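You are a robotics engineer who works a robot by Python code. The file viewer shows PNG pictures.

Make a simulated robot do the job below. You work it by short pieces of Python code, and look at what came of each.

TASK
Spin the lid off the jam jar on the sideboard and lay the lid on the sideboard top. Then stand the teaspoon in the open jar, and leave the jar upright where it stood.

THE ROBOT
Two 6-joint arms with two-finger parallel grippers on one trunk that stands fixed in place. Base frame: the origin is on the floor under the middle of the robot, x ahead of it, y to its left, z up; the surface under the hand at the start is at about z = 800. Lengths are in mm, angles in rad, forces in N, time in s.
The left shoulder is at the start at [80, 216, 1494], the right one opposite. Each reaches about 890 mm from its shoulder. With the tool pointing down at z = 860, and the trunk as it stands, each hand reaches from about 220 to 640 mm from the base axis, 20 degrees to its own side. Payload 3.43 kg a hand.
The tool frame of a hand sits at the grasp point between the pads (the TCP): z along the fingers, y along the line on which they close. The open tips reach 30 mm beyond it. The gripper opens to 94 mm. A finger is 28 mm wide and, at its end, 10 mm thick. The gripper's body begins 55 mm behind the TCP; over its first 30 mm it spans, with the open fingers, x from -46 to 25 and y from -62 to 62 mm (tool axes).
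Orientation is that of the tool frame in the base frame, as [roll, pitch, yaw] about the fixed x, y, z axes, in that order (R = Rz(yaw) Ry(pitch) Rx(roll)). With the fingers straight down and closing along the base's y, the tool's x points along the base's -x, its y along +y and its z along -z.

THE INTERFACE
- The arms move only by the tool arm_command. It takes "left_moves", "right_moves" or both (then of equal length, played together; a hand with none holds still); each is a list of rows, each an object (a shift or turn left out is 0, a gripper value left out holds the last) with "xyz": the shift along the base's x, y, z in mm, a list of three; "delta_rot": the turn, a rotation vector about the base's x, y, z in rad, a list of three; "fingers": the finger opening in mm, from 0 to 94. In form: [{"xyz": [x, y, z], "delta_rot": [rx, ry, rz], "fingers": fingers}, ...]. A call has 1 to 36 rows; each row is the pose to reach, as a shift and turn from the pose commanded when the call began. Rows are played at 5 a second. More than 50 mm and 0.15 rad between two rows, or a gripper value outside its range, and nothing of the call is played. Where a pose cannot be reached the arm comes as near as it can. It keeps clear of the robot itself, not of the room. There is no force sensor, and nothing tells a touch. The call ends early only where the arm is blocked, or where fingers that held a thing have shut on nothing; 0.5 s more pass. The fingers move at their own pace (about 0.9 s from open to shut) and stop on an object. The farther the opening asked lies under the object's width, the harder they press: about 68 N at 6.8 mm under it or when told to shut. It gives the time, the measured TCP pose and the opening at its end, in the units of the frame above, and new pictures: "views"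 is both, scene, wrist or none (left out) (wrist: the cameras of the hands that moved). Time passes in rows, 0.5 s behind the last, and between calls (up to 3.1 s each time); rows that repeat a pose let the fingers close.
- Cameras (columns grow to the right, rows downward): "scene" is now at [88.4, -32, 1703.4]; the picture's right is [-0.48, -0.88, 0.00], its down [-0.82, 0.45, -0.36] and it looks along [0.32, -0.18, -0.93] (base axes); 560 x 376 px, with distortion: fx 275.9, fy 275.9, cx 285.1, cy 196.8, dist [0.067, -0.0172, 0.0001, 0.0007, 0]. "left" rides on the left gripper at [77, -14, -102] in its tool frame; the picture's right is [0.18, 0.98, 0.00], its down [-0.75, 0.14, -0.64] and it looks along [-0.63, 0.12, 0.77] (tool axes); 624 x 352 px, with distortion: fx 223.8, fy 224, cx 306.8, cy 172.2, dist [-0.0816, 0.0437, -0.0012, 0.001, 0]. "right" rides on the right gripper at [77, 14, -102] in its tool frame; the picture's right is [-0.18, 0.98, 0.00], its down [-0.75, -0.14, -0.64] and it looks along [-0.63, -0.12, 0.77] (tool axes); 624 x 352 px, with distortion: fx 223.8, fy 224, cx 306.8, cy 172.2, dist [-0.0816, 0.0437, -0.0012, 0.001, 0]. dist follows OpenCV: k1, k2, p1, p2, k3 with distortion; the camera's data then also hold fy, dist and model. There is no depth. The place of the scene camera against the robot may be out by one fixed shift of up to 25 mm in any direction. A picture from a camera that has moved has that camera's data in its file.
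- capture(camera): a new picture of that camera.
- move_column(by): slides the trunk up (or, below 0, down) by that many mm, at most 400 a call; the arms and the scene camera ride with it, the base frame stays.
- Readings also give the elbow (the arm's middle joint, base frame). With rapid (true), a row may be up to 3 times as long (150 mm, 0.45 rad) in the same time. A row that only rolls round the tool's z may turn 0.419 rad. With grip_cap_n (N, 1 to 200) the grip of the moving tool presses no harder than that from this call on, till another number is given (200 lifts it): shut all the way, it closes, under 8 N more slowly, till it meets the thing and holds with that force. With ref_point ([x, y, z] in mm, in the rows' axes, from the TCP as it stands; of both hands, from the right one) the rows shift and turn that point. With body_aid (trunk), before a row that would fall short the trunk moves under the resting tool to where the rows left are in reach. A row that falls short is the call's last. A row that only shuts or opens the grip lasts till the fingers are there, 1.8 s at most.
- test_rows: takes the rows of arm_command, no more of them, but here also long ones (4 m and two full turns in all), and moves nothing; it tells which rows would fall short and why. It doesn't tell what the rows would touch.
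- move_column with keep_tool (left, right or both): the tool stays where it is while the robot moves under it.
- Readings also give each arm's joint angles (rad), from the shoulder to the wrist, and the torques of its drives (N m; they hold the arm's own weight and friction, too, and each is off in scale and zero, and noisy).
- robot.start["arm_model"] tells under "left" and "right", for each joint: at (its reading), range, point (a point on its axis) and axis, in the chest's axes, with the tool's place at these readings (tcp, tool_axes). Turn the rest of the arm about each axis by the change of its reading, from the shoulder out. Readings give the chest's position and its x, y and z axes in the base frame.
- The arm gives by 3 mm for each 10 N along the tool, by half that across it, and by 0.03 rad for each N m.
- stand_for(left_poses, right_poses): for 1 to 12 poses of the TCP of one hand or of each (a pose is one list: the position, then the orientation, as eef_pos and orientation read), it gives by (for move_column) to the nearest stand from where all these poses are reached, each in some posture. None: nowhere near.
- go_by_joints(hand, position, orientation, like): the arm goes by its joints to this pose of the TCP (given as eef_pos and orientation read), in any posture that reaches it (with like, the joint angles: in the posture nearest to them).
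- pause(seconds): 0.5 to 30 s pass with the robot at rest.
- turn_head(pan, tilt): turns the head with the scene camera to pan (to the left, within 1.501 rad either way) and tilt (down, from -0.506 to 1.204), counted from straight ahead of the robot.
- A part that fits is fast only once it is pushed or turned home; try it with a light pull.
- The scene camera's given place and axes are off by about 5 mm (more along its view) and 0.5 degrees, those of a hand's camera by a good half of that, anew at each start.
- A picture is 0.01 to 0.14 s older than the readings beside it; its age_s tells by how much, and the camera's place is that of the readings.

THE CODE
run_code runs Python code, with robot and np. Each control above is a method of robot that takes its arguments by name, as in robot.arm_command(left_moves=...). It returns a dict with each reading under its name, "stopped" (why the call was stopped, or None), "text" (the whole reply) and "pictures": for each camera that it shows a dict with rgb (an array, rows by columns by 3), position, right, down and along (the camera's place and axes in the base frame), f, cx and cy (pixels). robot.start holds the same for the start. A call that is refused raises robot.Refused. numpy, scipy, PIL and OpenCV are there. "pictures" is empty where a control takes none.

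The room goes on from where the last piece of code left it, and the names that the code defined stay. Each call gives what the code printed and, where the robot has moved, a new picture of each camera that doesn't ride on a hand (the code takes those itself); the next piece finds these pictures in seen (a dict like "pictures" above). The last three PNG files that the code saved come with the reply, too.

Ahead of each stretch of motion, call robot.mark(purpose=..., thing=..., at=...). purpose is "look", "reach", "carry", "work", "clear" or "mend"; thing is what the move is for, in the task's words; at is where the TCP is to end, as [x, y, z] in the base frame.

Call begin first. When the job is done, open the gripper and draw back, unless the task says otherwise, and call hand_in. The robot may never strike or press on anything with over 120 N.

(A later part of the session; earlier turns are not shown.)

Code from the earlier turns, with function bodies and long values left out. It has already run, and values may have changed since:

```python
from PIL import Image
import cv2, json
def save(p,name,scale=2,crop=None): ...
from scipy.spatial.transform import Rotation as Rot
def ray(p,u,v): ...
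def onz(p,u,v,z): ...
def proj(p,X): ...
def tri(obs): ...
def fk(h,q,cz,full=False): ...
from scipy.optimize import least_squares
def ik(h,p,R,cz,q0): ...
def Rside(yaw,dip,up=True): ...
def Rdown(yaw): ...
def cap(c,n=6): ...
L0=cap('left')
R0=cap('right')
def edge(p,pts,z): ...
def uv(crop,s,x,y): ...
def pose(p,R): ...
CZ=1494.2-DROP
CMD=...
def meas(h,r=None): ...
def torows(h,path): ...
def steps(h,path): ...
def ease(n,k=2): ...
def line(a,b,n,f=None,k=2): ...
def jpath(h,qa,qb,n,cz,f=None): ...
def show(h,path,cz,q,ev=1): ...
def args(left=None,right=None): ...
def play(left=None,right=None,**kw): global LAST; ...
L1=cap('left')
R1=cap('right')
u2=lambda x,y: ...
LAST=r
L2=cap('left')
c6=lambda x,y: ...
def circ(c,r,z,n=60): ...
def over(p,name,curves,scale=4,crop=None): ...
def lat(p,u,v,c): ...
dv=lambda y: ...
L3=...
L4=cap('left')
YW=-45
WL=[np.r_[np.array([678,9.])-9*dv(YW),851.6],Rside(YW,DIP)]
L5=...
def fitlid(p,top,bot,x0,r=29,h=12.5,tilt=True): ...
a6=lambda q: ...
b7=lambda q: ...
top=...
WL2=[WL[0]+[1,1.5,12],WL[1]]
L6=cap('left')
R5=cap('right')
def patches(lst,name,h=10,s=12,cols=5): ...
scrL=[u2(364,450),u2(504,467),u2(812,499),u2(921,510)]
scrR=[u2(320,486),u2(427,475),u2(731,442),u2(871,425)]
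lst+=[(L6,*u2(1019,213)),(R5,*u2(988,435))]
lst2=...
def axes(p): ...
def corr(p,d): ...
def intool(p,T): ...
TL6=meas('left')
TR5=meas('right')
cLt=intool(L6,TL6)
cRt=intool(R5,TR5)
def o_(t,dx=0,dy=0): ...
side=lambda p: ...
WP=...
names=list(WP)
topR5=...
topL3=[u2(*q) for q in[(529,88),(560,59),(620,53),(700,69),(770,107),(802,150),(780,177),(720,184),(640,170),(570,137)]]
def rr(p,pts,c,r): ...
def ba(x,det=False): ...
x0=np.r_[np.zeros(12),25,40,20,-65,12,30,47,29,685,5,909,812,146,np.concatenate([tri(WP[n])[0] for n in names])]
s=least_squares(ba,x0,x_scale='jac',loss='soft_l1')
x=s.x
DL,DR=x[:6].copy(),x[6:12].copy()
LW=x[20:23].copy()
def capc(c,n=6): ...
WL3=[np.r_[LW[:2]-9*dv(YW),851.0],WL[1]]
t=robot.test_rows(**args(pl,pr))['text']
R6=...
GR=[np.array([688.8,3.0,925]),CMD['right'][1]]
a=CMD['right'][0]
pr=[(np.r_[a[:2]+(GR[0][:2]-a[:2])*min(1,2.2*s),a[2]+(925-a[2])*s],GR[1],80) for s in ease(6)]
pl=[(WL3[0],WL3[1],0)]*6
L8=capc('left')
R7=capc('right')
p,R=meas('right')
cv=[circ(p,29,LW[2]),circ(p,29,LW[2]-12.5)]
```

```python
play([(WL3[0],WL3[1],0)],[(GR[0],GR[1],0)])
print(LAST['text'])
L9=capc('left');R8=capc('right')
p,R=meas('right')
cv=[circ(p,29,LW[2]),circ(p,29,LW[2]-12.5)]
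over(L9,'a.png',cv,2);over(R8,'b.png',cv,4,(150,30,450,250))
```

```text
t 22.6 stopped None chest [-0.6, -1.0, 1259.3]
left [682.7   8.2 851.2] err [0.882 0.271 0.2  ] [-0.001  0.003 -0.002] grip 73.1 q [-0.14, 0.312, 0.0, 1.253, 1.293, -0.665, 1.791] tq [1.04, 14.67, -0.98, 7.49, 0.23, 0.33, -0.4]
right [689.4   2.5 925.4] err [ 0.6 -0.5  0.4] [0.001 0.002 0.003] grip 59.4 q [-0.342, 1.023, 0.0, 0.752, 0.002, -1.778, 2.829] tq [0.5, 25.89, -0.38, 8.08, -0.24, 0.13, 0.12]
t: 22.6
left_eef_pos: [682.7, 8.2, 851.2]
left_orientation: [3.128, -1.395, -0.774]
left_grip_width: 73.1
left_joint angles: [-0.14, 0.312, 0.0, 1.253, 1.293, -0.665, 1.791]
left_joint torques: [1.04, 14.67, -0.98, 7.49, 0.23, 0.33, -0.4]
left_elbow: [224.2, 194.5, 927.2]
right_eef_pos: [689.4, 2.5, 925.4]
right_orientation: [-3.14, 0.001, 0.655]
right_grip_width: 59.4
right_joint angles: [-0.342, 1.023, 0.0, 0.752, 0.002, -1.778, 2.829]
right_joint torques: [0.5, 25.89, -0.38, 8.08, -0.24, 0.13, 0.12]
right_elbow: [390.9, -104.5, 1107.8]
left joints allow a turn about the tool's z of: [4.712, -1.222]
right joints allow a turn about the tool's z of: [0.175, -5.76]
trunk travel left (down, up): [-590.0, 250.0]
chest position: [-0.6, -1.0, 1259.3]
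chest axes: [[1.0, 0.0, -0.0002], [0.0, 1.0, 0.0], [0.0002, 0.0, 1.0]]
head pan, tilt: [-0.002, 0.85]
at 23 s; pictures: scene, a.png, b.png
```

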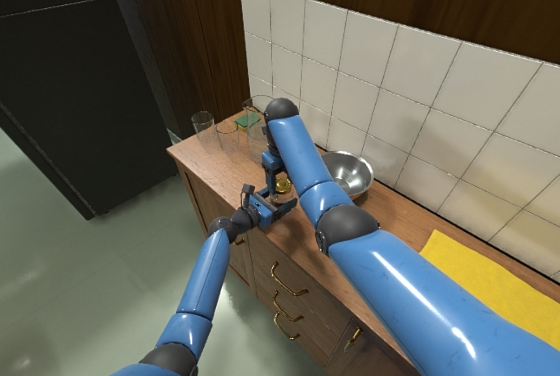

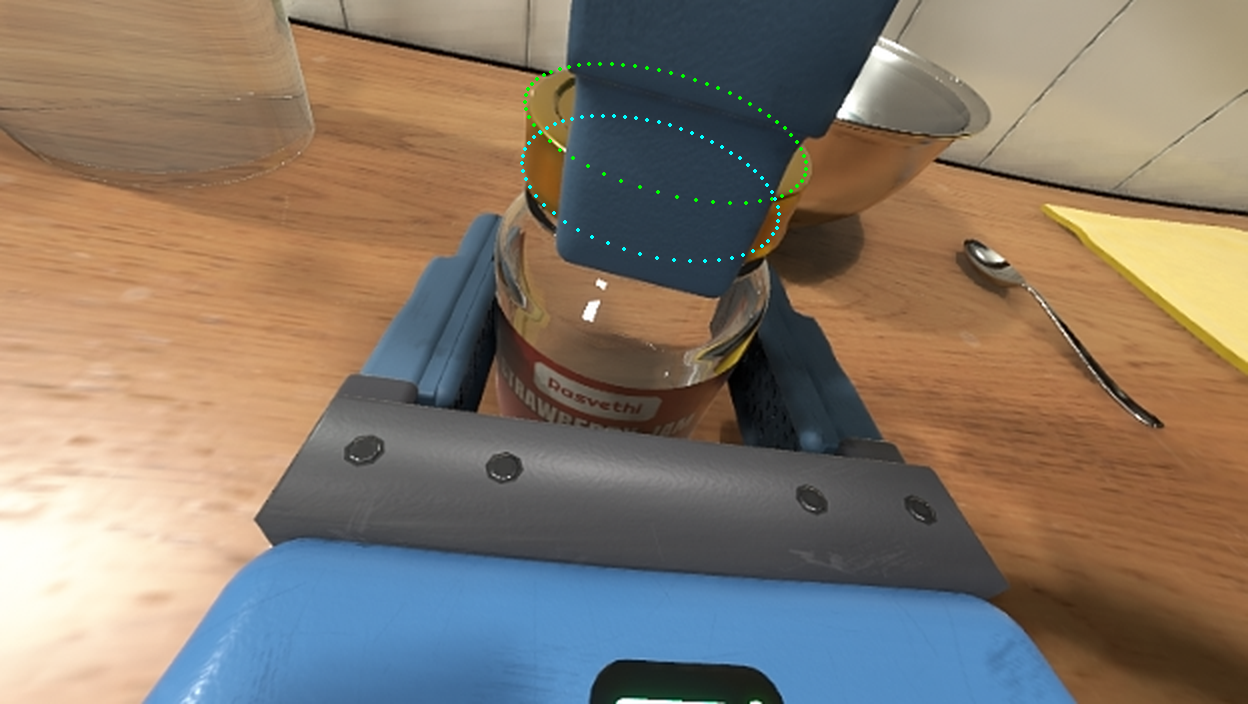

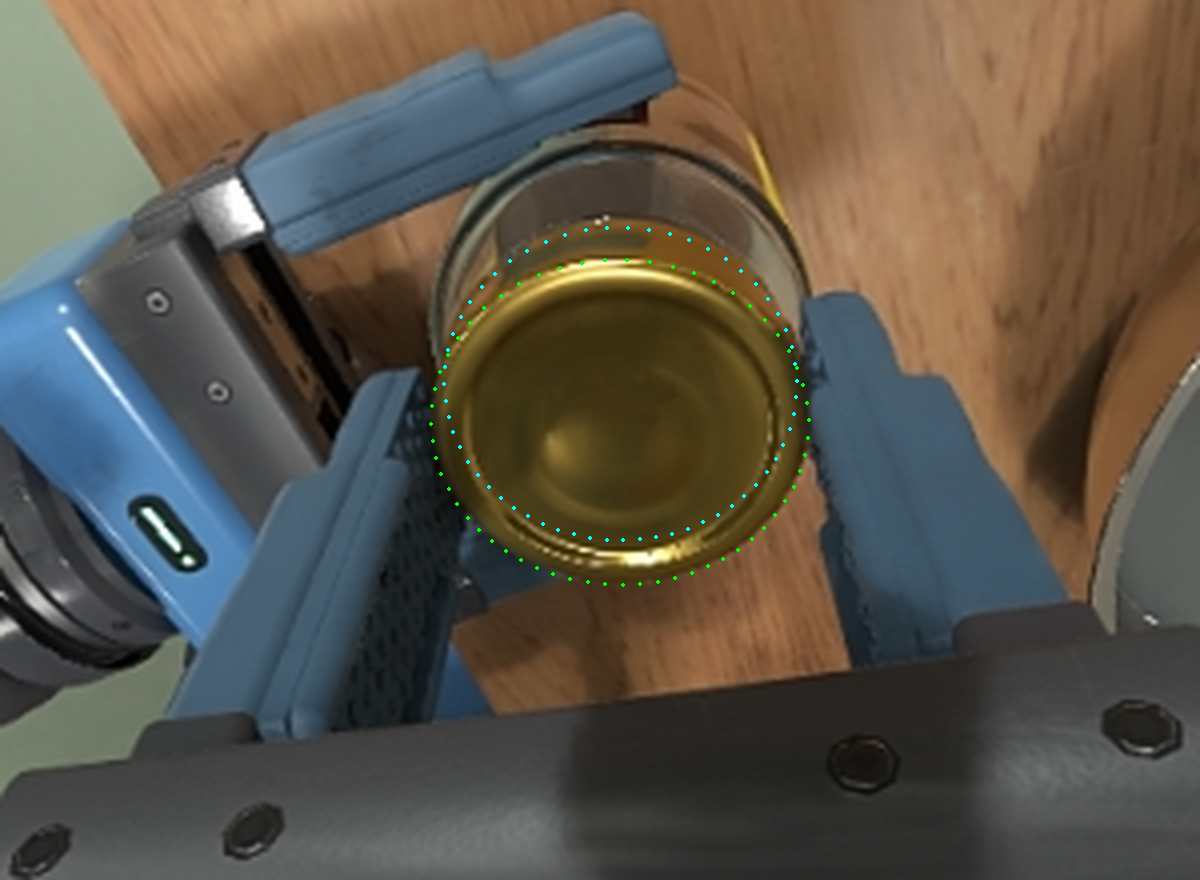

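```python
Rz=lambda a:Rot.from_rotvec([0,0,a]).as_matrix()
robot.mark(purpose='work',thing='lid',at=(GR[0]+[0,0,3]).tolist())
angs=[0.03,0.1,0.22,0.4,0.65,0.95,1.3,1.7,2.0]
pr=[(GR[0]+[0,0,0.5*a],Rz(a)@GR[1],0) for a in angs]
play([(WL3[0],WL3[1],0)],pr)
L10=capc('left');R9=capc('right')
p,R=meas('right')
cv=[circ(p,29,LW[2]),circ(p,29,LW[2]-12.5)]
over(L10,'a.png',cv,2);over(R9,'b.png',cv,4,(150,30,450,250))
```

```text
t 24.8 stopped None chest [-0.7, -1.0, 1259.3]
left [682.4   8.5 851.2] err [0.582 0.571 0.2  ] [-0.002 -0.     0.004] grip 73.1 q [-0.14, 0.311, 0.0, 1.255, 1.293, -0.663, 1.791] tq [1.29, 14.06, -1.09, 8.2, 0.06, 0.36, -0.31]
right [689.1   2.5 926. ] err [ 0.3 -0.5  0. ] [-0.001  0.001  0.001] grip 59.4 q [-0.344, 1.021, 0.0, 0.761, -0.002, -1.784, 0.833] tq [0.61, 26.11, -0.38, 7.58, -0.19, 0.05, 0.03]
at 25 s; pictures: scene, a.png, b.png
```

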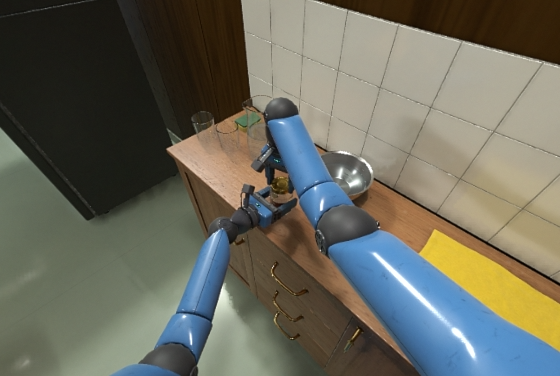

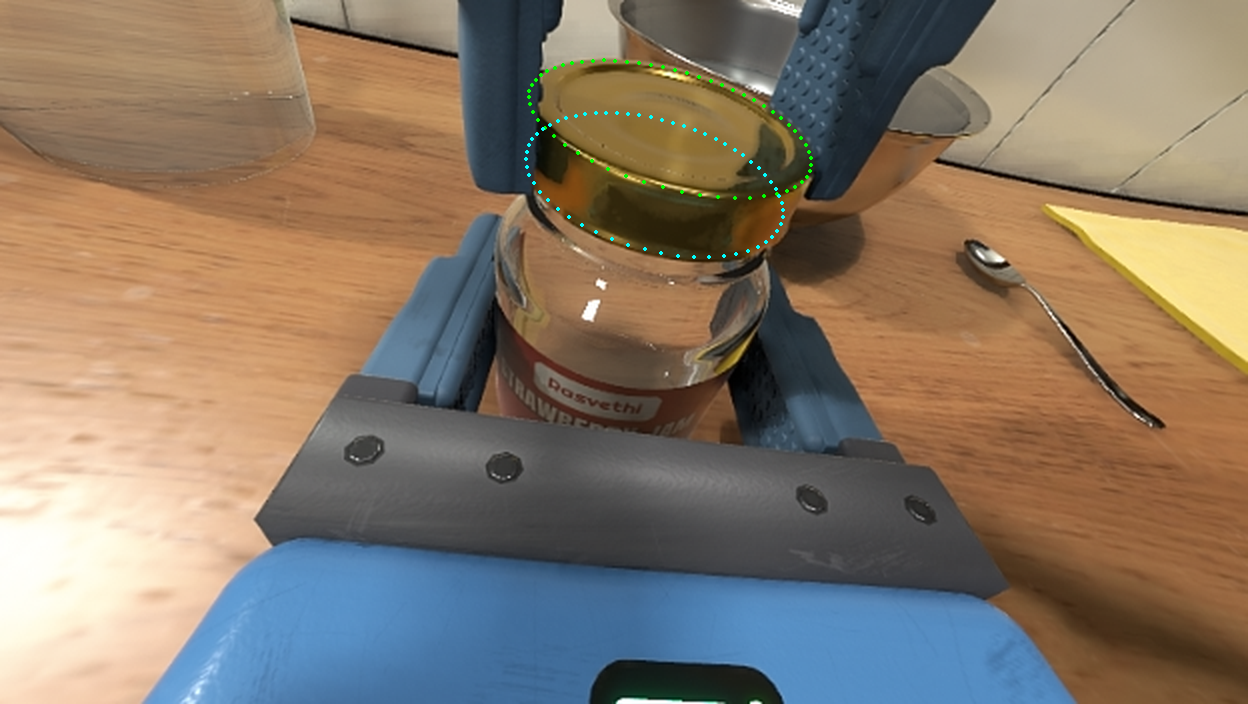

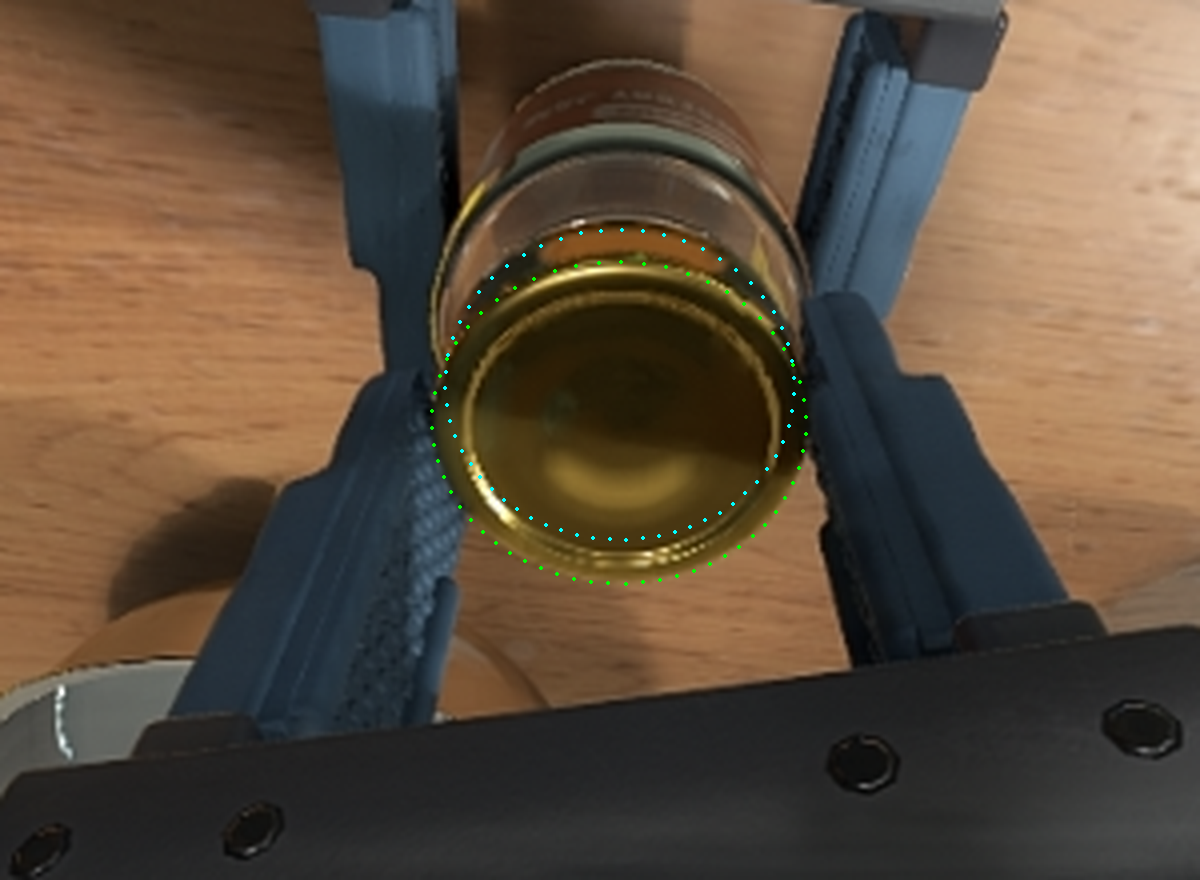

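```python
def torows(h,path):
    p0,R0_=CMD[h];rows=[];prev=np.zeros(3)
    for p,R,f in path:
        v=Rot.from_matrix(R@R0_.T).as_rotvec();n=np.linalg.norm(v)
        if n>1:
            w=v/n*(n-2*np.pi)
            if np.linalg.norm(w-prev)<np.linalg.norm(v-prev):v=w
        prev=v
        d={'xyz':[float(x) for x in p-p0],'delta_rot':[float(x) for x in v]}
        if f is not None:d['fingers']=float(f)
        rows.append(d)
    return rows
angs=[2.25,2.62,3.02,3.42,3.82,4.22,4.62,5.02,5.38,5.6]
pr=[(GR[0]+[0,0,0.5*a],Rz(a)@GR[1],0) for a in angs]
pr+=[(pr[-1][0]+[0,0,4],pr[-1][1],0)]
t=robot.test_rows(**args(None,pr))['text'];print(t)
if t.startswith('every'):
    play([(WL3[0],WL3[1],0)],pr)
    L11=capc('left');R10=capc('right')
    p,R=meas('right')
    cv=[circ(p,29,LW[2]),circ(p,29,LW[2]-12.5)]
    over(L11,'a.png',cv,2);over(R10,'b.png',cv,2)
```

```text
every row is in reach
t 27.4 stopped None chest [-0.7, -0.9, 1259.3]
left [682.5   8.6 851.1] err [0.682 0.671 0.1  ] [-0.003 -0.001  0.001] grip 73.1 q [-0.14, 0.311, 0.0, 1.255, 1.295, -0.665, 1.787] tq [0.6, 13.77, -1.33, 7.77, 0.23, 0.26, -0.28]
right [689.9   3.3 934. ] err [1.1 0.3 2.2] [-0.001 -0.001  0.005] grip 59.4 q [-0.344, 1.023, 0.0, 0.775, 0.0, -1.799, -2.772] tq [0.2, 24.93, -0.29, 7.0, -0.17, 0.02, 0.16]
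at 27 s; pictures: scene, a.png, b.png
```

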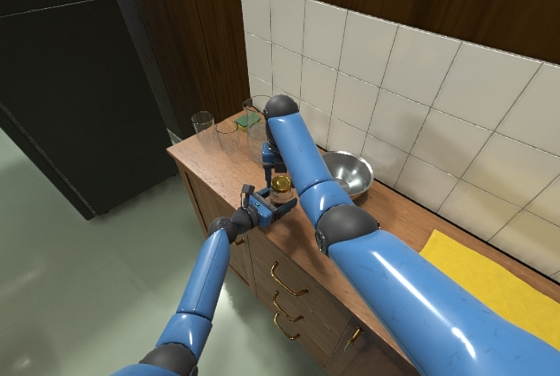

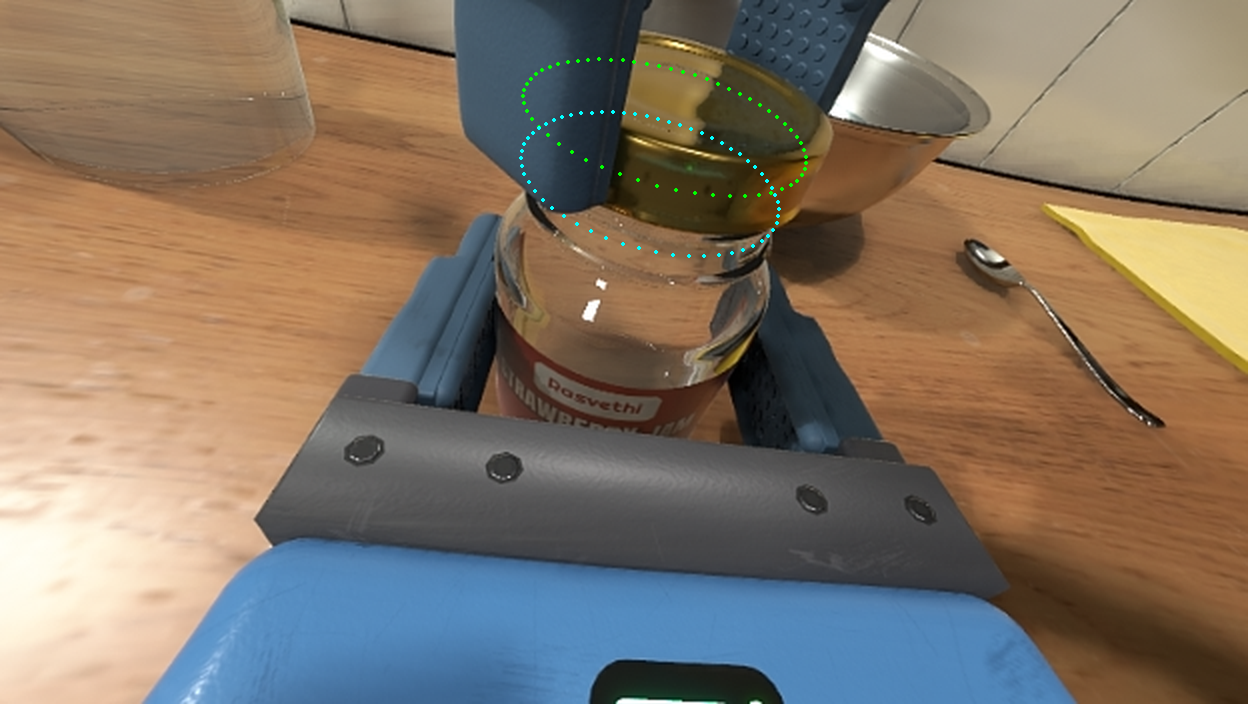

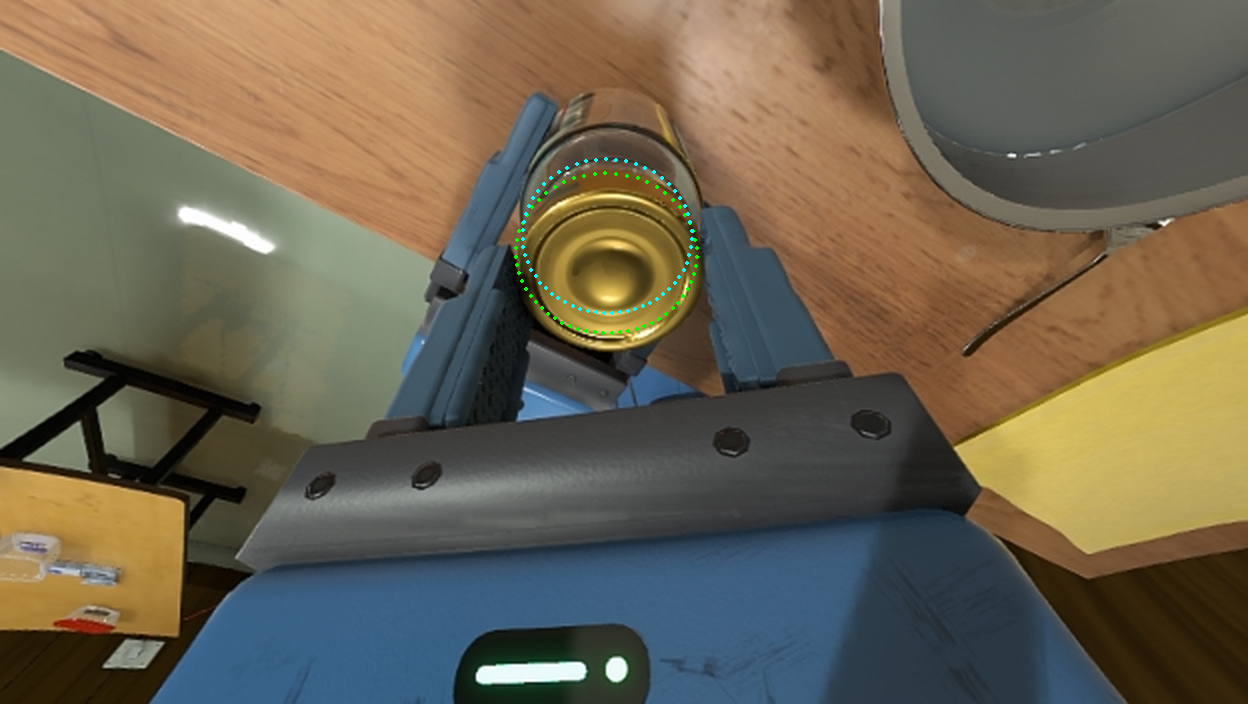

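```python
def ortho(p,x0,x1,y0,y1,z,res=1.):
    xs=np.arange(x0,x1,res);ys=np.arange(y0,y1,res);G=np.stack(np.meshgrid(xs,ys,indexing='ij'),-1).reshape(-1,2)
    q=proj(p,np.c_[G,np.full(len(G),z)]).reshape(len(xs),len(ys),2).astype(np.float32)
    return cv2.remap(p['rgb'],q[...,0],q[...,1],cv2.INTER_CUBIC)[::-1,::-1]
def hp(a):
    g=a.astype(np.float32).mean(2);g=cv2.GaussianBlur(g,(0,0),1.0)/cv2.GaussianBlur(g,(0,0),5)-1;return (g-g.mean())/g.std()
R0c=corr(R0,DR);R1c=corr(R1,DR);L1c=corr(L1,DL);L0c=corr(L0,DL);L2c=corr(L2,DL)
for nm,a,b,box in[('R0-L11',R0c,L11,(510,600,-190,-110)),('R0-R10',R0c,R10,(540,600,-200,-140)),('R0-R1',R0c,R1c,(480,600,-170,-90)),('L0-R1',L0c,R1c,(560,640,-90,20)),('R6-L0',R6,L0c,(560,620,-70,-20))]:
    zs=np.arange(790,812,.5);sc=[(hp(ortho(a,*box,z))*hp(ortho(b,*box,z))).mean() for z in zs];print(nm,zs[np.argmax(sc)],round(max(sc),2))
rimobs=[(R1c,[u2(*q) for q in[(735,120),(820,217),(977,50),(752,185),(920,175)]]),(L11,[u2(*q) for q in[(990,112),(950,137),(880,133),(880,38)]]),(R10,[u2(*q) for q in[(880,50),(905,155),(1000,225),(1200,207)]])]
s=least_squares(lambda x:np.concatenate([rr(p,q,x[:3],x[3]) for p,q in rimobs]),[765,-180,885,100]);print('bowl',s.x,np.abs(s.fun).max());BW=s.x
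Image.fromarray(np.hstack([ortho(p,490,650,-310,-190,806,.3) for p in(R0c,L11,R10)])).save('a.png')
save(L11,'b.png',9,(470,110,590,225))
```

```text
R0-L11 799.0 0.74
R0-R10 801.5 0.77
R0-R1 801.0 0.16
L0-R1 802.5 0.11
R6-L0 790.5 -0.02
bowl [ 756.393 -178.773  888.78    99.802] 2.9839655944581693
at 27 s; pictures: a.png, b.png
```

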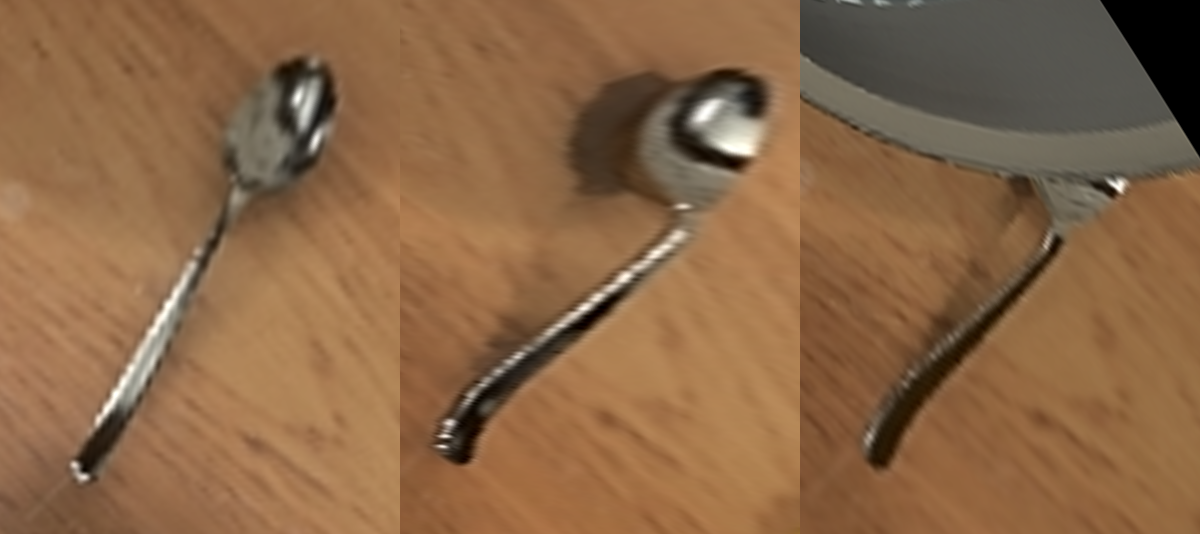

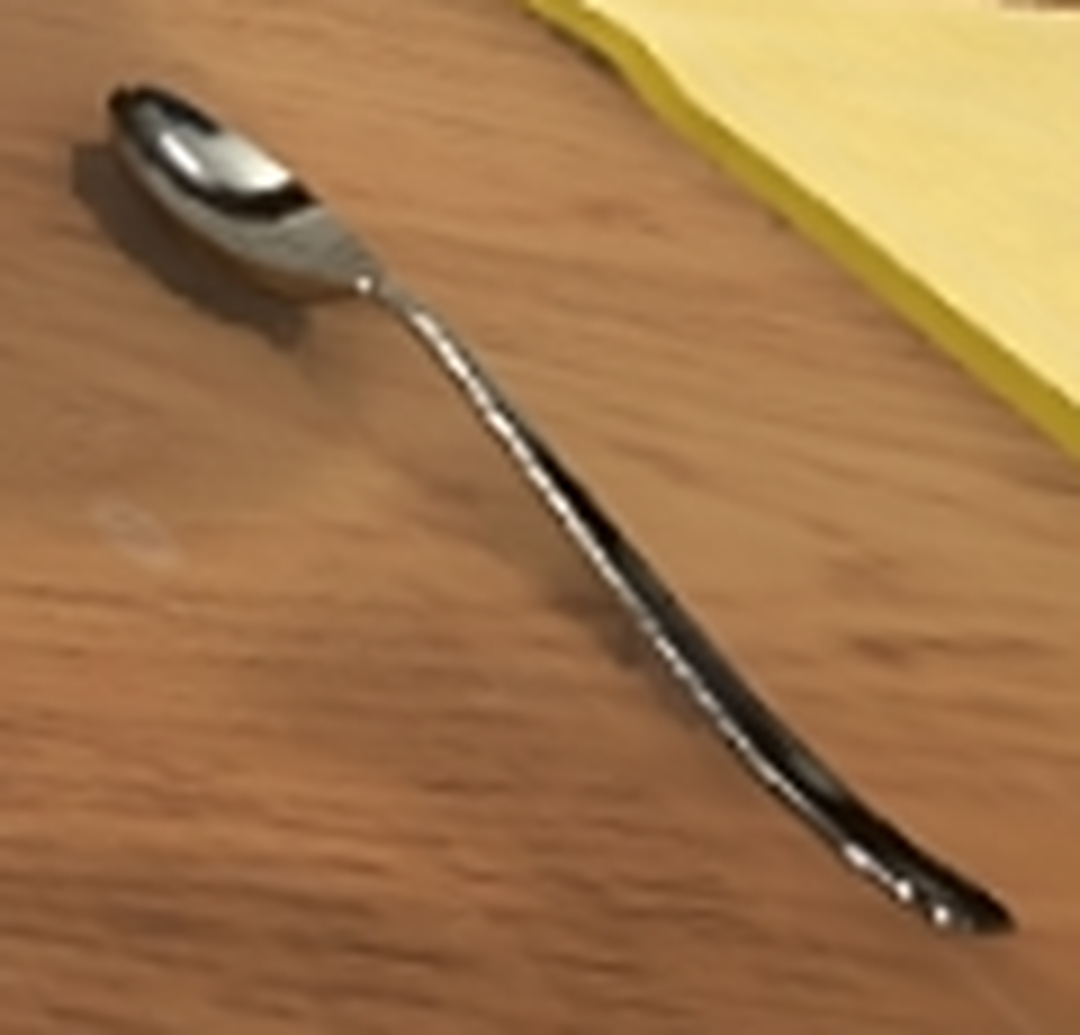

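```python
from scipy.interpolate import PchipInterpolator
RLID=CMD['right'][1].copy();p0=CMD['right'][0].copy()
PL=np.array([588.,-100,831.6])
way=[p0+[0,0,9],p0+[0,0,19],p0+[-8,-8,24],p0+[-26,-27,24],p0+[-50,-52,20],np.array([614,-74,936.]),np.array([597,-91,908.]),np.array([589,-99,876.]),PL+[0,0,20],PL+[0,0,7],PL+[0,0,2],PL]
rad=lambda p:(p[:2]-[80,-216])/np.linalg.norm(p[:2]-[80,-216])
def lean(p,deg):
    d=rad(p);return Rot.from_rotvec(np.radians(deg)*np.array([d[1],-d[0],0])).as_matrix()
tl=[0,0,0,2,5,7,7,4,1,0,0,0]
yw=np.radians(-14)*np.r_[0,0,ease(7),1,1,1]
pr=[(p,lean(p,t)@Rz(y)@RLID,0) for p,t,y in zip(way,tl,yw)]
q=show('right',pr,CZ,LAST['right_joint angles']);print(steps('right',pr))
print(robot.test_rows(**args(None,pr))['text'])
E=np.array([507.3,-214.6]);T=np.array([629.,-283.1]);sd=(T-E)/np.linalg.norm(T-E);sn=np.array([-sd[1],sd[0]])
def onplane(p,u,v):
    o,d=ray(p,u,v);X=o+d*((E-o[:2])@sn)/(d[:2]@sn);return round((X[:2]-E)@sd,1),round(X[2],1)
print([onplane(L11,*uv((470,110),9,*q_)) for q_ in[(990,925),(900,865),(800,780),(700,680),(600,545),(500,415),(420,318),(370,278),(115,95)]])
```

```text
0 [689.   3. 941.] [-0. -0. -1.] [-0.34  1.03  0.78 -0.   -1.82 -2.77] 0.0
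1 [689.   3. 951.] [-0. -0. -1.] [-0.34  1.04  0.8  -0.   -1.84 -2.77] 0.0
2 [681.  -5. 956.] [-0. -0. -1.] [-0.34  1.    0.9  -0.   -1.9  -2.76] 0.0
3 [663. -24. 956.] [ 0.03  0.01 -1.  ] [-0.32  0.88  1.13  0.   -1.98 -2.74] 0.0
4 [639. -49. 952.] [ 0.08  0.02 -1.  ] [-0.29  0.75  1.36  0.   -2.01 -2.72] 6.5
5 [614. -74. 936.] [ 0.12  0.03 -0.99] [-0.26  0.62  1.54  0.   -2.01 -2.7 ] 9.9
6 [597. -91. 908.] [ 0.12  0.03 -0.99] [-0.24  0.54  1.6   0.   -2.01 -2.68] 3.8
7 [589. -99. 876.] [ 0.07  0.02 -1.  ] [-0.22  0.52  1.55  0.   -2.   -2.66] 0.0
8 [ 588. -100.  852.] [ 0.02  0.   -1.  ] [-0.22  0.52  1.46 -0.   -1.97 -2.64] 0.0
9 [ 588. -100.  839.] [-0.  0. -1.] [-0.22  0.52  1.42 -0.   -1.94 -2.64] 0.0
10 [ 588. -100.  834.] [-0.  0. -1.] [-0.22  0.51  1.41 -0.   -1.93 -2.64] 0.0
11 [ 588. -100.  832.] [-0.  0. -1.] [-0.22  0.51  1.41 -0.   -1.92 -2.64] 0.0
(np.float64(38.59637288658089), 0.07160606586158158)
right hand would fall short: row 5, 6, 7 (row 5: joint 5 at its end (1 is at the shoulder); short by 21.0 mm and 0.035 rad; another posture of the arm reaches the last pose; with body_aid the robot looks for a place from which the rows are in reach)
[(np.float64(1.2), np.float64(801.6)), (np.float64(9.2), np.float64(800.8)), (np.float64(20.5), np.float64(801.0)), (np.float64(34.1), np.float64(802.3)), (np.float64(52.2), np.float64(806.4)), (np.float64(71.2), np.float64(810.1)), (np.float64(86.8), np.float64(812.6)), (np.float64(94.9), np.float64(812.3)), (np.float64(139.8), np.float64(808.3))]
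at 27 s; pictures: scene
```

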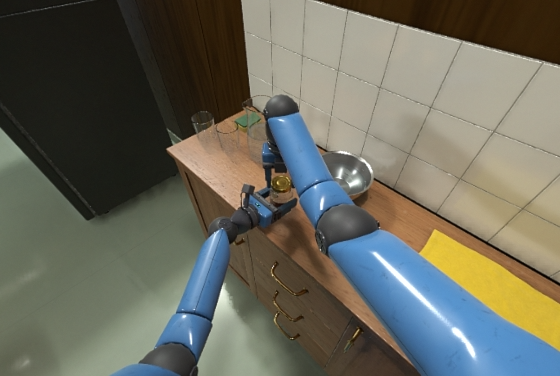

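```python
tl=[0,0,1,4,9,12,10,6,2,0.5,0,0]
pr=[(p,lean(p,t)@Rz(y)@RLID,0) for p,t,y in zip(way,tl,yw)]
t=robot.test_rows(**args(None,pr))['text'];print(t,steps('right',pr))
if t.startswith('every'):
    robot.mark(purpose='carry',thing='lid',at=PL.tolist())
    play(None,pr)
    L12=capc('left');R11=capc('right')
    p,R=meas('right')
    cv=[circ(p,29,813),circ(p,29,800)]
    over(L12,'a.png',cv,2);over(R11,'b.png',cv,2)
```

```text
every row is in reach (np.float64(38.59637288658089), 0.09997852561254056)
t 30.0 stopped None chest [-0.8, -1.0, 1259.3]
left [682.3   8.6 851.1] err [0.482 0.671 0.1  ] [-0.003 -0.001 -0.   ] grip 73.1 q [-0.14, 0.311, 0.0, 1.255, 1.295, -0.665, 1.787] tq [0.79, 14.39, -1.21, 7.75, 0.39, 0.26, -0.45]
right [ 587.1 -101.5  833.4] err [-0.9 -1.5  1.8] [ 0.001 -0.     0.002] grip 59.4 q [-0.222, 0.511, 0.0, 1.417, 0.0, -1.929, -2.646] tq [0.29, 16.73, -0.32, 7.21, -0.26, 0.22, 0.1]
at 30 s; pictures: scene, a.png, b.png
```

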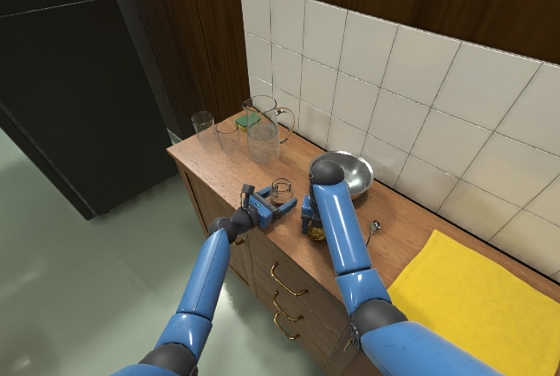

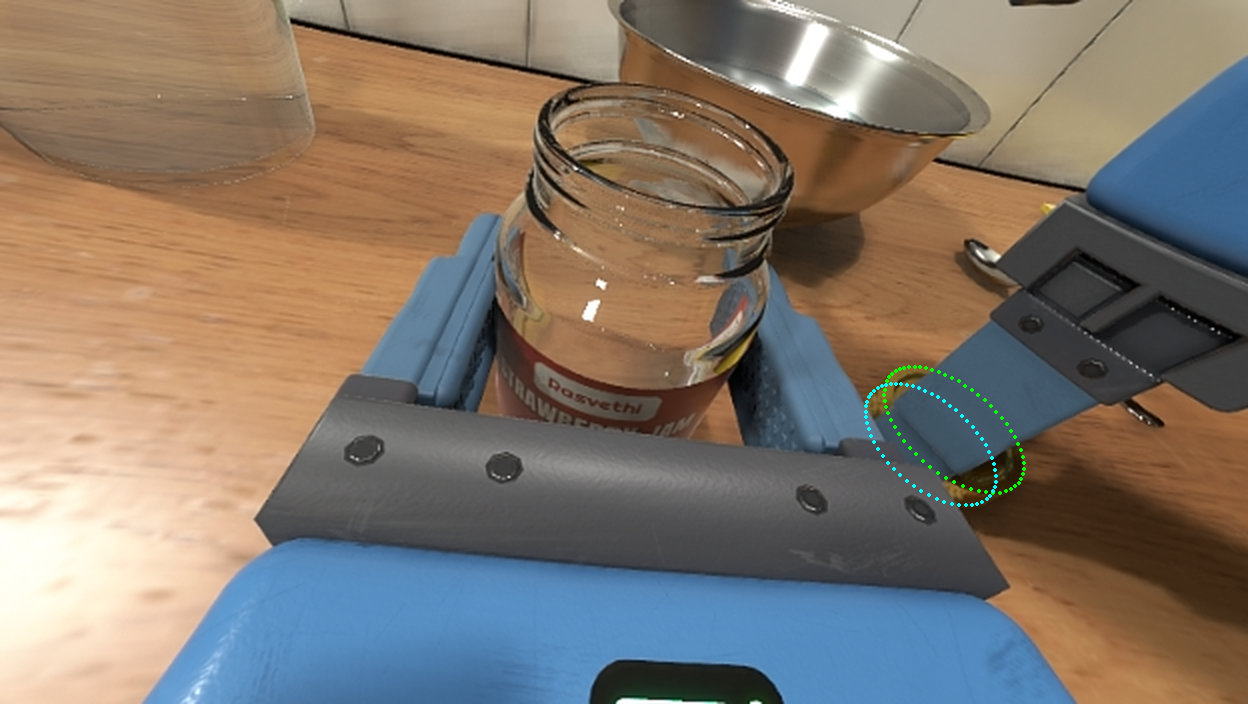

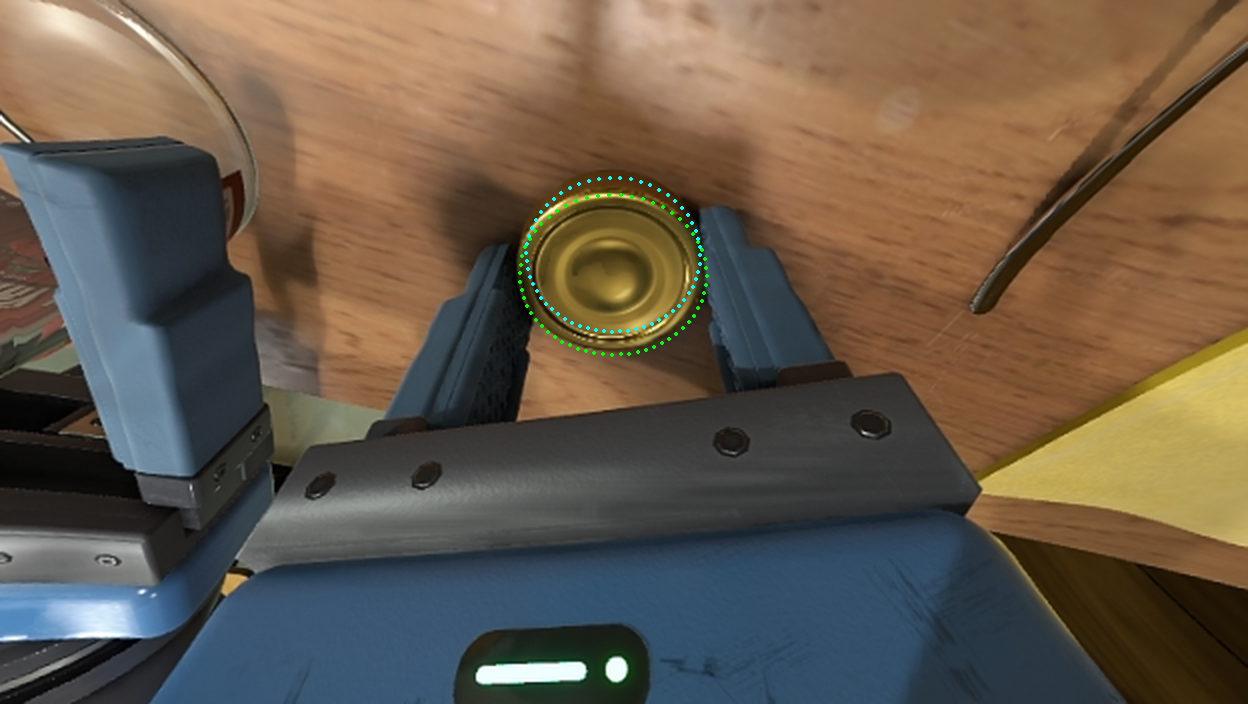

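```python
RP=CMD['right'][1].copy()
play(None,[(PL-[0,0,2.5],RP,0)])
R12=capc('right')
for nm,a,b,box in[('R0-R12',R0c,R12,(570,640,-210,-150)),('R10-R12',R10,R12,(550,610,-200,-160)),('L11-R12',L11,R12,(570,640,-210,-150))]:
    zs=np.arange(790,812,.5);sc=[(hp(ortho(a,*box,z))*hp(ortho(b,*box,z))).mean() for z in zs];print(nm,zs[np.argmax(sc)],round(max(sc),2))
print('end',tri([(R11,*u2(978,312)),(R0c,*WP['end'][2][1:])]))
```

```text
t 30.4 stopped None chest [-0.7, 0.3, 1259.8]
left [682.2   8.6 851.1] err [0.382 0.671 0.1  ] [-0.003 -0.001  0.002] grip 73.1 q [-0.14, 0.311, 0.0, 1.253, 1.297, -0.665, 1.785] tq [0.43, 15.29, -0.97, 7.99, 0.31, 0.14, -0.27]
right [ 587.1 -101.6  833.4] err [-0.9 -1.6  4.3] [ 0.002 -0.001  0.002] grip 59.4 q [-0.222, 0.513, 0.0, 1.415, 0.002, -1.927, -2.646] tq [0.29, 15.68, -0.46, 5.4, -0.11, 0.31, 0.1]
R0-R12 792.5 0.09
R10-R12 790.0 0.45
L11-R12 790.0 0.14
end (array([ 508.746, -215.055,  799.681]), [0.1, 0.1])
at 30 s; pictures: scene
```

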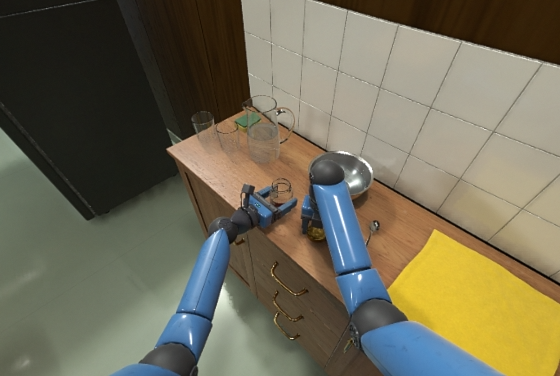

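```python
ys=np.degrees(np.arctan2(sd[1],sd[0]));print(ys)
def Rsp(t): return Rside(ys,90-t,up=True)
qn=LAST['right_joint angles']
E=np.array([508.,-214.9])
def gp(t,h,s=26):
    R=Rsp(t);return [np.r_[E+s*sd,h]-30*R[:,2],R]
for t in(0,2,4,6,8,12):
    print(t,[ (ik('right',*gp(t,h),CZ,qn)[0][5].round(3),ik('right',*gp(t,h),CZ,qn)[1]) for h in(801,815,830)])
HV=gp(8,817)
st0=[PL+[0,0,0],RP]
top_=[PL+[-2,-4,28],lean(PL,2)@RP]
pr=[(PL+[0,0,8],RP,78),(PL+[0,0,20],lean(PL,1)@RP,78)]
ln=line(top_,HV,6,k=1)
pr+=[(p+[0,0,dz],lean(p,dt)@R,f) for (p,R,_),dz,dt,f in zip(ln,[2,4,5,5,3,0],[1,2,2,2,1,0],[78,60,36,36,36,36])]
show('right',pr,CZ,qn);print(robot.test_rows(**args(None,pr))['text'])
```

```text
-29.373397746349607
0 [(np.float64(-2.007), 5.3), (np.float64(-2.007), 13.4), (np.float64(-2.007), 22.0)]
2 [(np.float64(-2.007), 0.7), (np.float64(-2.007), 8.8), (np.float64(-2.007), 17.3)]
4 [(np.float64(-1.988), 0.0), (np.float64(-2.007), 4.1), (np.float64(-2.007), 12.6)]
6 [(np.float64(-1.963), 0.0), (np.float64(-2.004), 0.0), (np.float64(-2.007), 7.8)]
8 [(np.float64(-1.938), 0.0), (np.float64(-1.979), 0.0), (np.float64(-2.007), 2.9)]
12 [(np.float64(-1.884), 0.0), (np.float64(-1.925), 0.0), (np.float64(-1.969), 0.0)]
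0 [ 588. -100.  840.] [-0.  0. -1.] [-0.22  0.52  1.43 -0.   -1.94 -2.64] 0.0
1 [ 588. -100.  852.] [ 0.02  0.   -1.  ] [-0.22  0.52  1.46 -0.   -1.97 -2.64] 0.0
2 [ 580. -116.  860.] [ 0.06  0.   -1.  ] [-0.2   0.47  1.57 -0.01 -1.98 -2.65] 0.0
3 [ 568. -140.  860.] [ 0.1  -0.01 -1.  ] [-0.16  0.41  1.66 -0.03 -1.98 -2.64] 0.0
4 [ 557. -165.  858.] [ 0.11 -0.02 -0.99] [-0.12  0.36  1.73 -0.04 -1.99 -2.64] 0.0
5 [ 545. -189.  856.] [ 0.13 -0.04 -0.99] [-0.08  0.32  1.8  -0.06 -1.98 -2.65] 0.0
6 [ 533. -213.  851.] [ 0.13 -0.06 -0.99] [-0.03  0.28  1.83 -0.07 -1.98 -2.65] 0.0
7 [ 527. -226.  847.] [ 0.12 -0.07 -0.99] [-0.01  0.26  1.84 -0.08 -1.98 -2.66] 0.0
every row is in reach
at 30 s; pictures: scene
```

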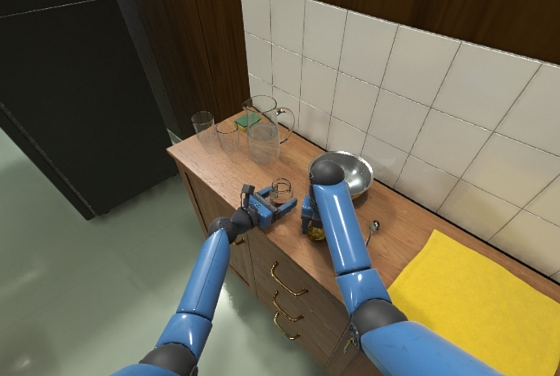

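```python
robot.mark(purpose='clear',thing='lid',at=(PL+[0,0,20]).tolist())
play(None,[(PL+[0,0,0],RP,78)]*3)
robot.mark(purpose='reach',thing='teaspoon',at=gp(4,801.5)[0].tolist())
play(None,pr)
L13=capc('left');R13=capc('right')
prof=[(0,802),(10,801.5),(20,801.5),(34,802.8),(52,806.6),(71,810.3),(87,812.6)]
sp=np.array([np.r_[E+s*sd,z] for s,z in prof])
p,R=meas('right');w=LAST['right_grip_width']/2
tips=np.array([p+R@np.array([a,b,30]) for a in(-13.6,13.6) for b in(-w,w)])
over(R13,'a.png',[sp,tips],3,(120,0,500,260));over(L13,'b.png',[sp,tips],6,(430,90,624,280))
```

```text
t 31.1 stopped None chest [-0.3, 0.3, 1259.7]
left [682.2   8.6 851.1] err [0.382 0.671 0.1  ] [-0.003 -0.001  0.001] grip 73.1 q [-0.14, 0.311, 0.0, 1.255, 1.295, -0.665, 1.789] tq [1.1, 15.25, -0.87, 7.67, 0.3, 0.32, -0.39]
right [ 587.2 -101.5  833. ] err [-0.8 -1.5  1.4] [ 0.001 -0.     0.002] grip 78.4 q [-0.222, 0.511, 0.0, 1.415, 0.002, -1.929, -2.646] tq [0.13, 17.69, -0.29, 6.97, -0.25, 0.05, 0.08]
t 33.2 stopped None chest [-0.3, 0.3, 1259.7]
left [682.2   8.6 851.1] err [0.382 0.671 0.1  ] [-0.003 -0.001  0.001] grip 73.1 q [-0.14, 0.311, 0.0, 1.255, 1.295, -0.665, 1.787] tq [0.85, 14.62, -1.31, 8.15, 0.16, 0.39, -0.32]
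right [ 527.  -227.3  848.1] err [-0.019 -1.695  1.392] [0.004 0.002 0.   ] grip 35.6 q [-0.005, 0.267, 0.0, 1.847, -0.073, -1.991, -2.658] tq [-0.23, 13.64, -0.42, 6.92, -0.33, 0.09, 0.11]
at 33 s; pictures: scene, a.png, b.png
```

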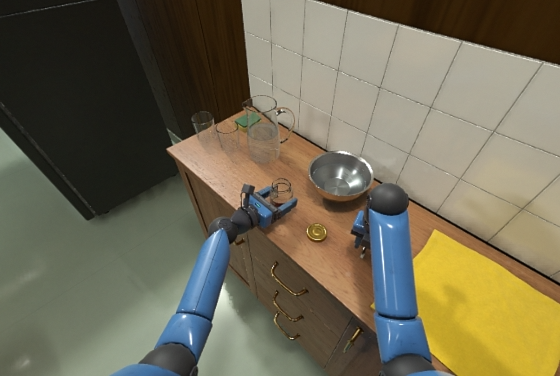

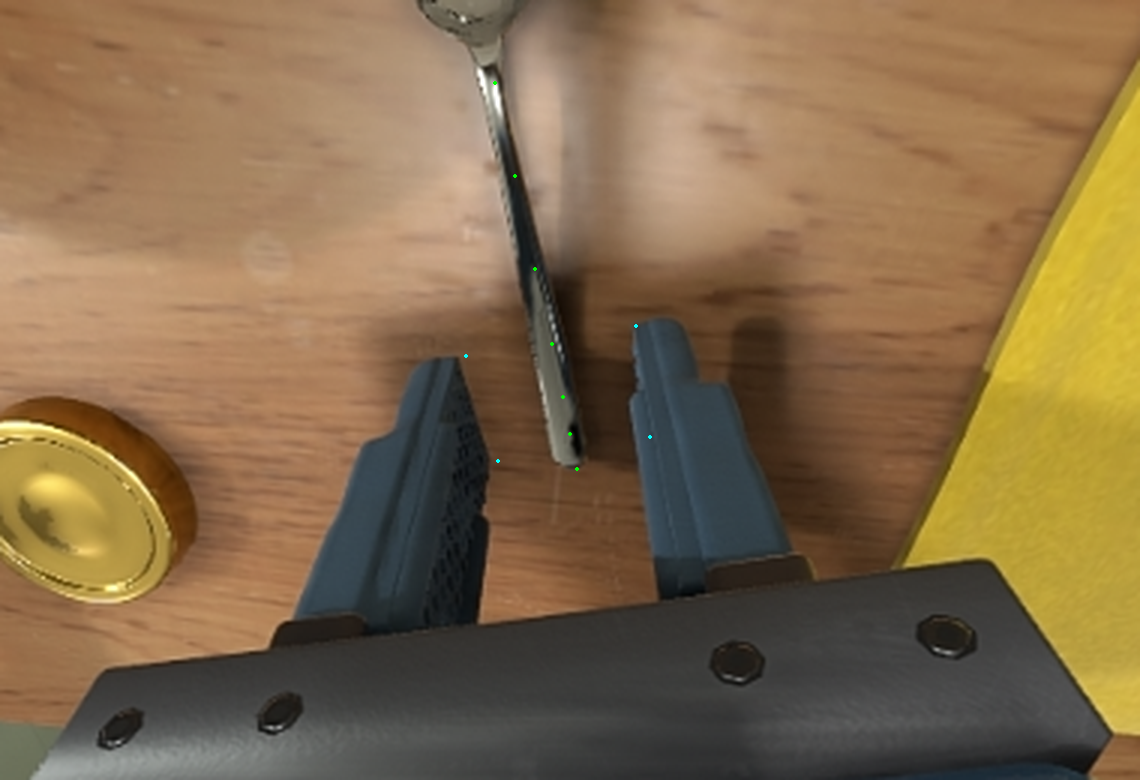

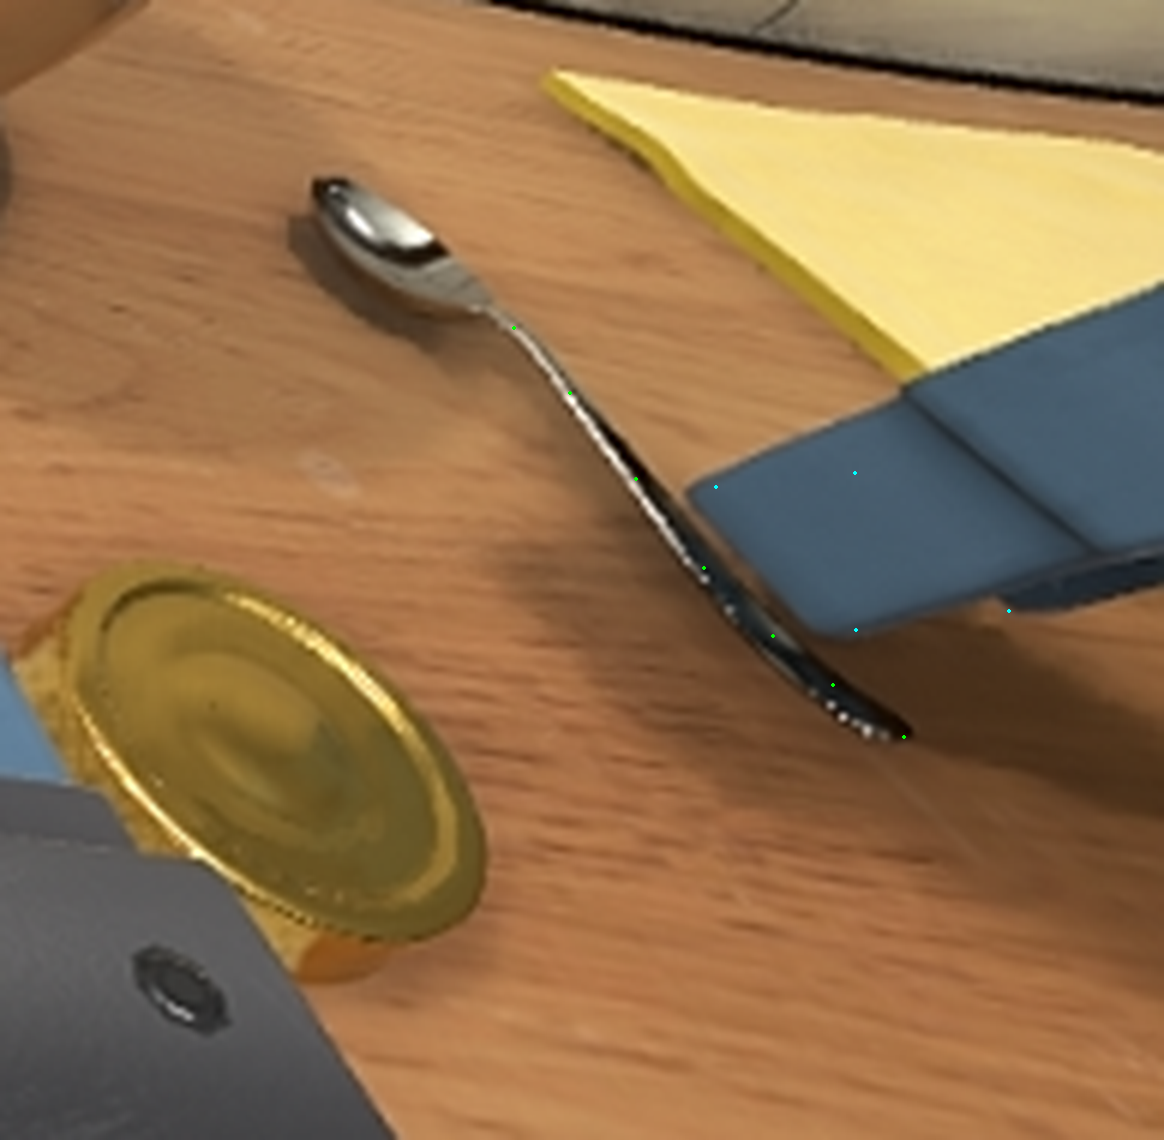

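```python
GS=gp(5,799.3,28);GS[0]=GS[0]+np.r_[2.3*sn,0]
pr=line(CMD['right'],GS,4,f=24,k=1)
t=robot.test_rows(**args(None,pr))['text'];print(t)
if t.startswith('every'):
    play(None,pr)
    L14=capc('left');R14=capc('right')
    p,R=meas('right');w=LAST['right_grip_width']/2
    tips=np.array([p+R@np.array([a,b,30]) for a in(-13.6,13.6) for b in(-w,w)]);print(tips)
    over(R14,'a.png',[sp,tips],3,(120,0,500,260));over(L14,'b.png',[sp,tips],6,(430,90,624,280))
```

```text
every row is in reach
t 34.3 stopped None chest [-0.6, 0.3, 1259.8]
left [682.2   8.6 851.1] err [0.382 0.671 0.1  ] [-0.003 -0.001  0.002] grip 73.1 q [-0.14, 0.311, 0.0, 1.253, 1.297, -0.665, 1.785] tq [0.65, 15.33, -1.13, 7.85, 0.29, 0.14, -0.25]
right [ 530.5 -227.4  830.3] err [-0.75  -2.053  1.114] [0.002 0.002 0.001] grip 23.8 q [0.007, 0.284, 0.0, 1.765, -0.044, -1.976, -2.655] tq [0.64, 13.88, -0.17, 6.41, -0.15, 0.51, 0.15]
[[ 526.745 -211.619  799.261]
 [ 515.086 -232.368  799.247]
 [ 550.372 -224.897  801.57 ]
 [ 538.713 -245.645  801.556]]
at 34 s; pictures: scene, a.png, b.png
```

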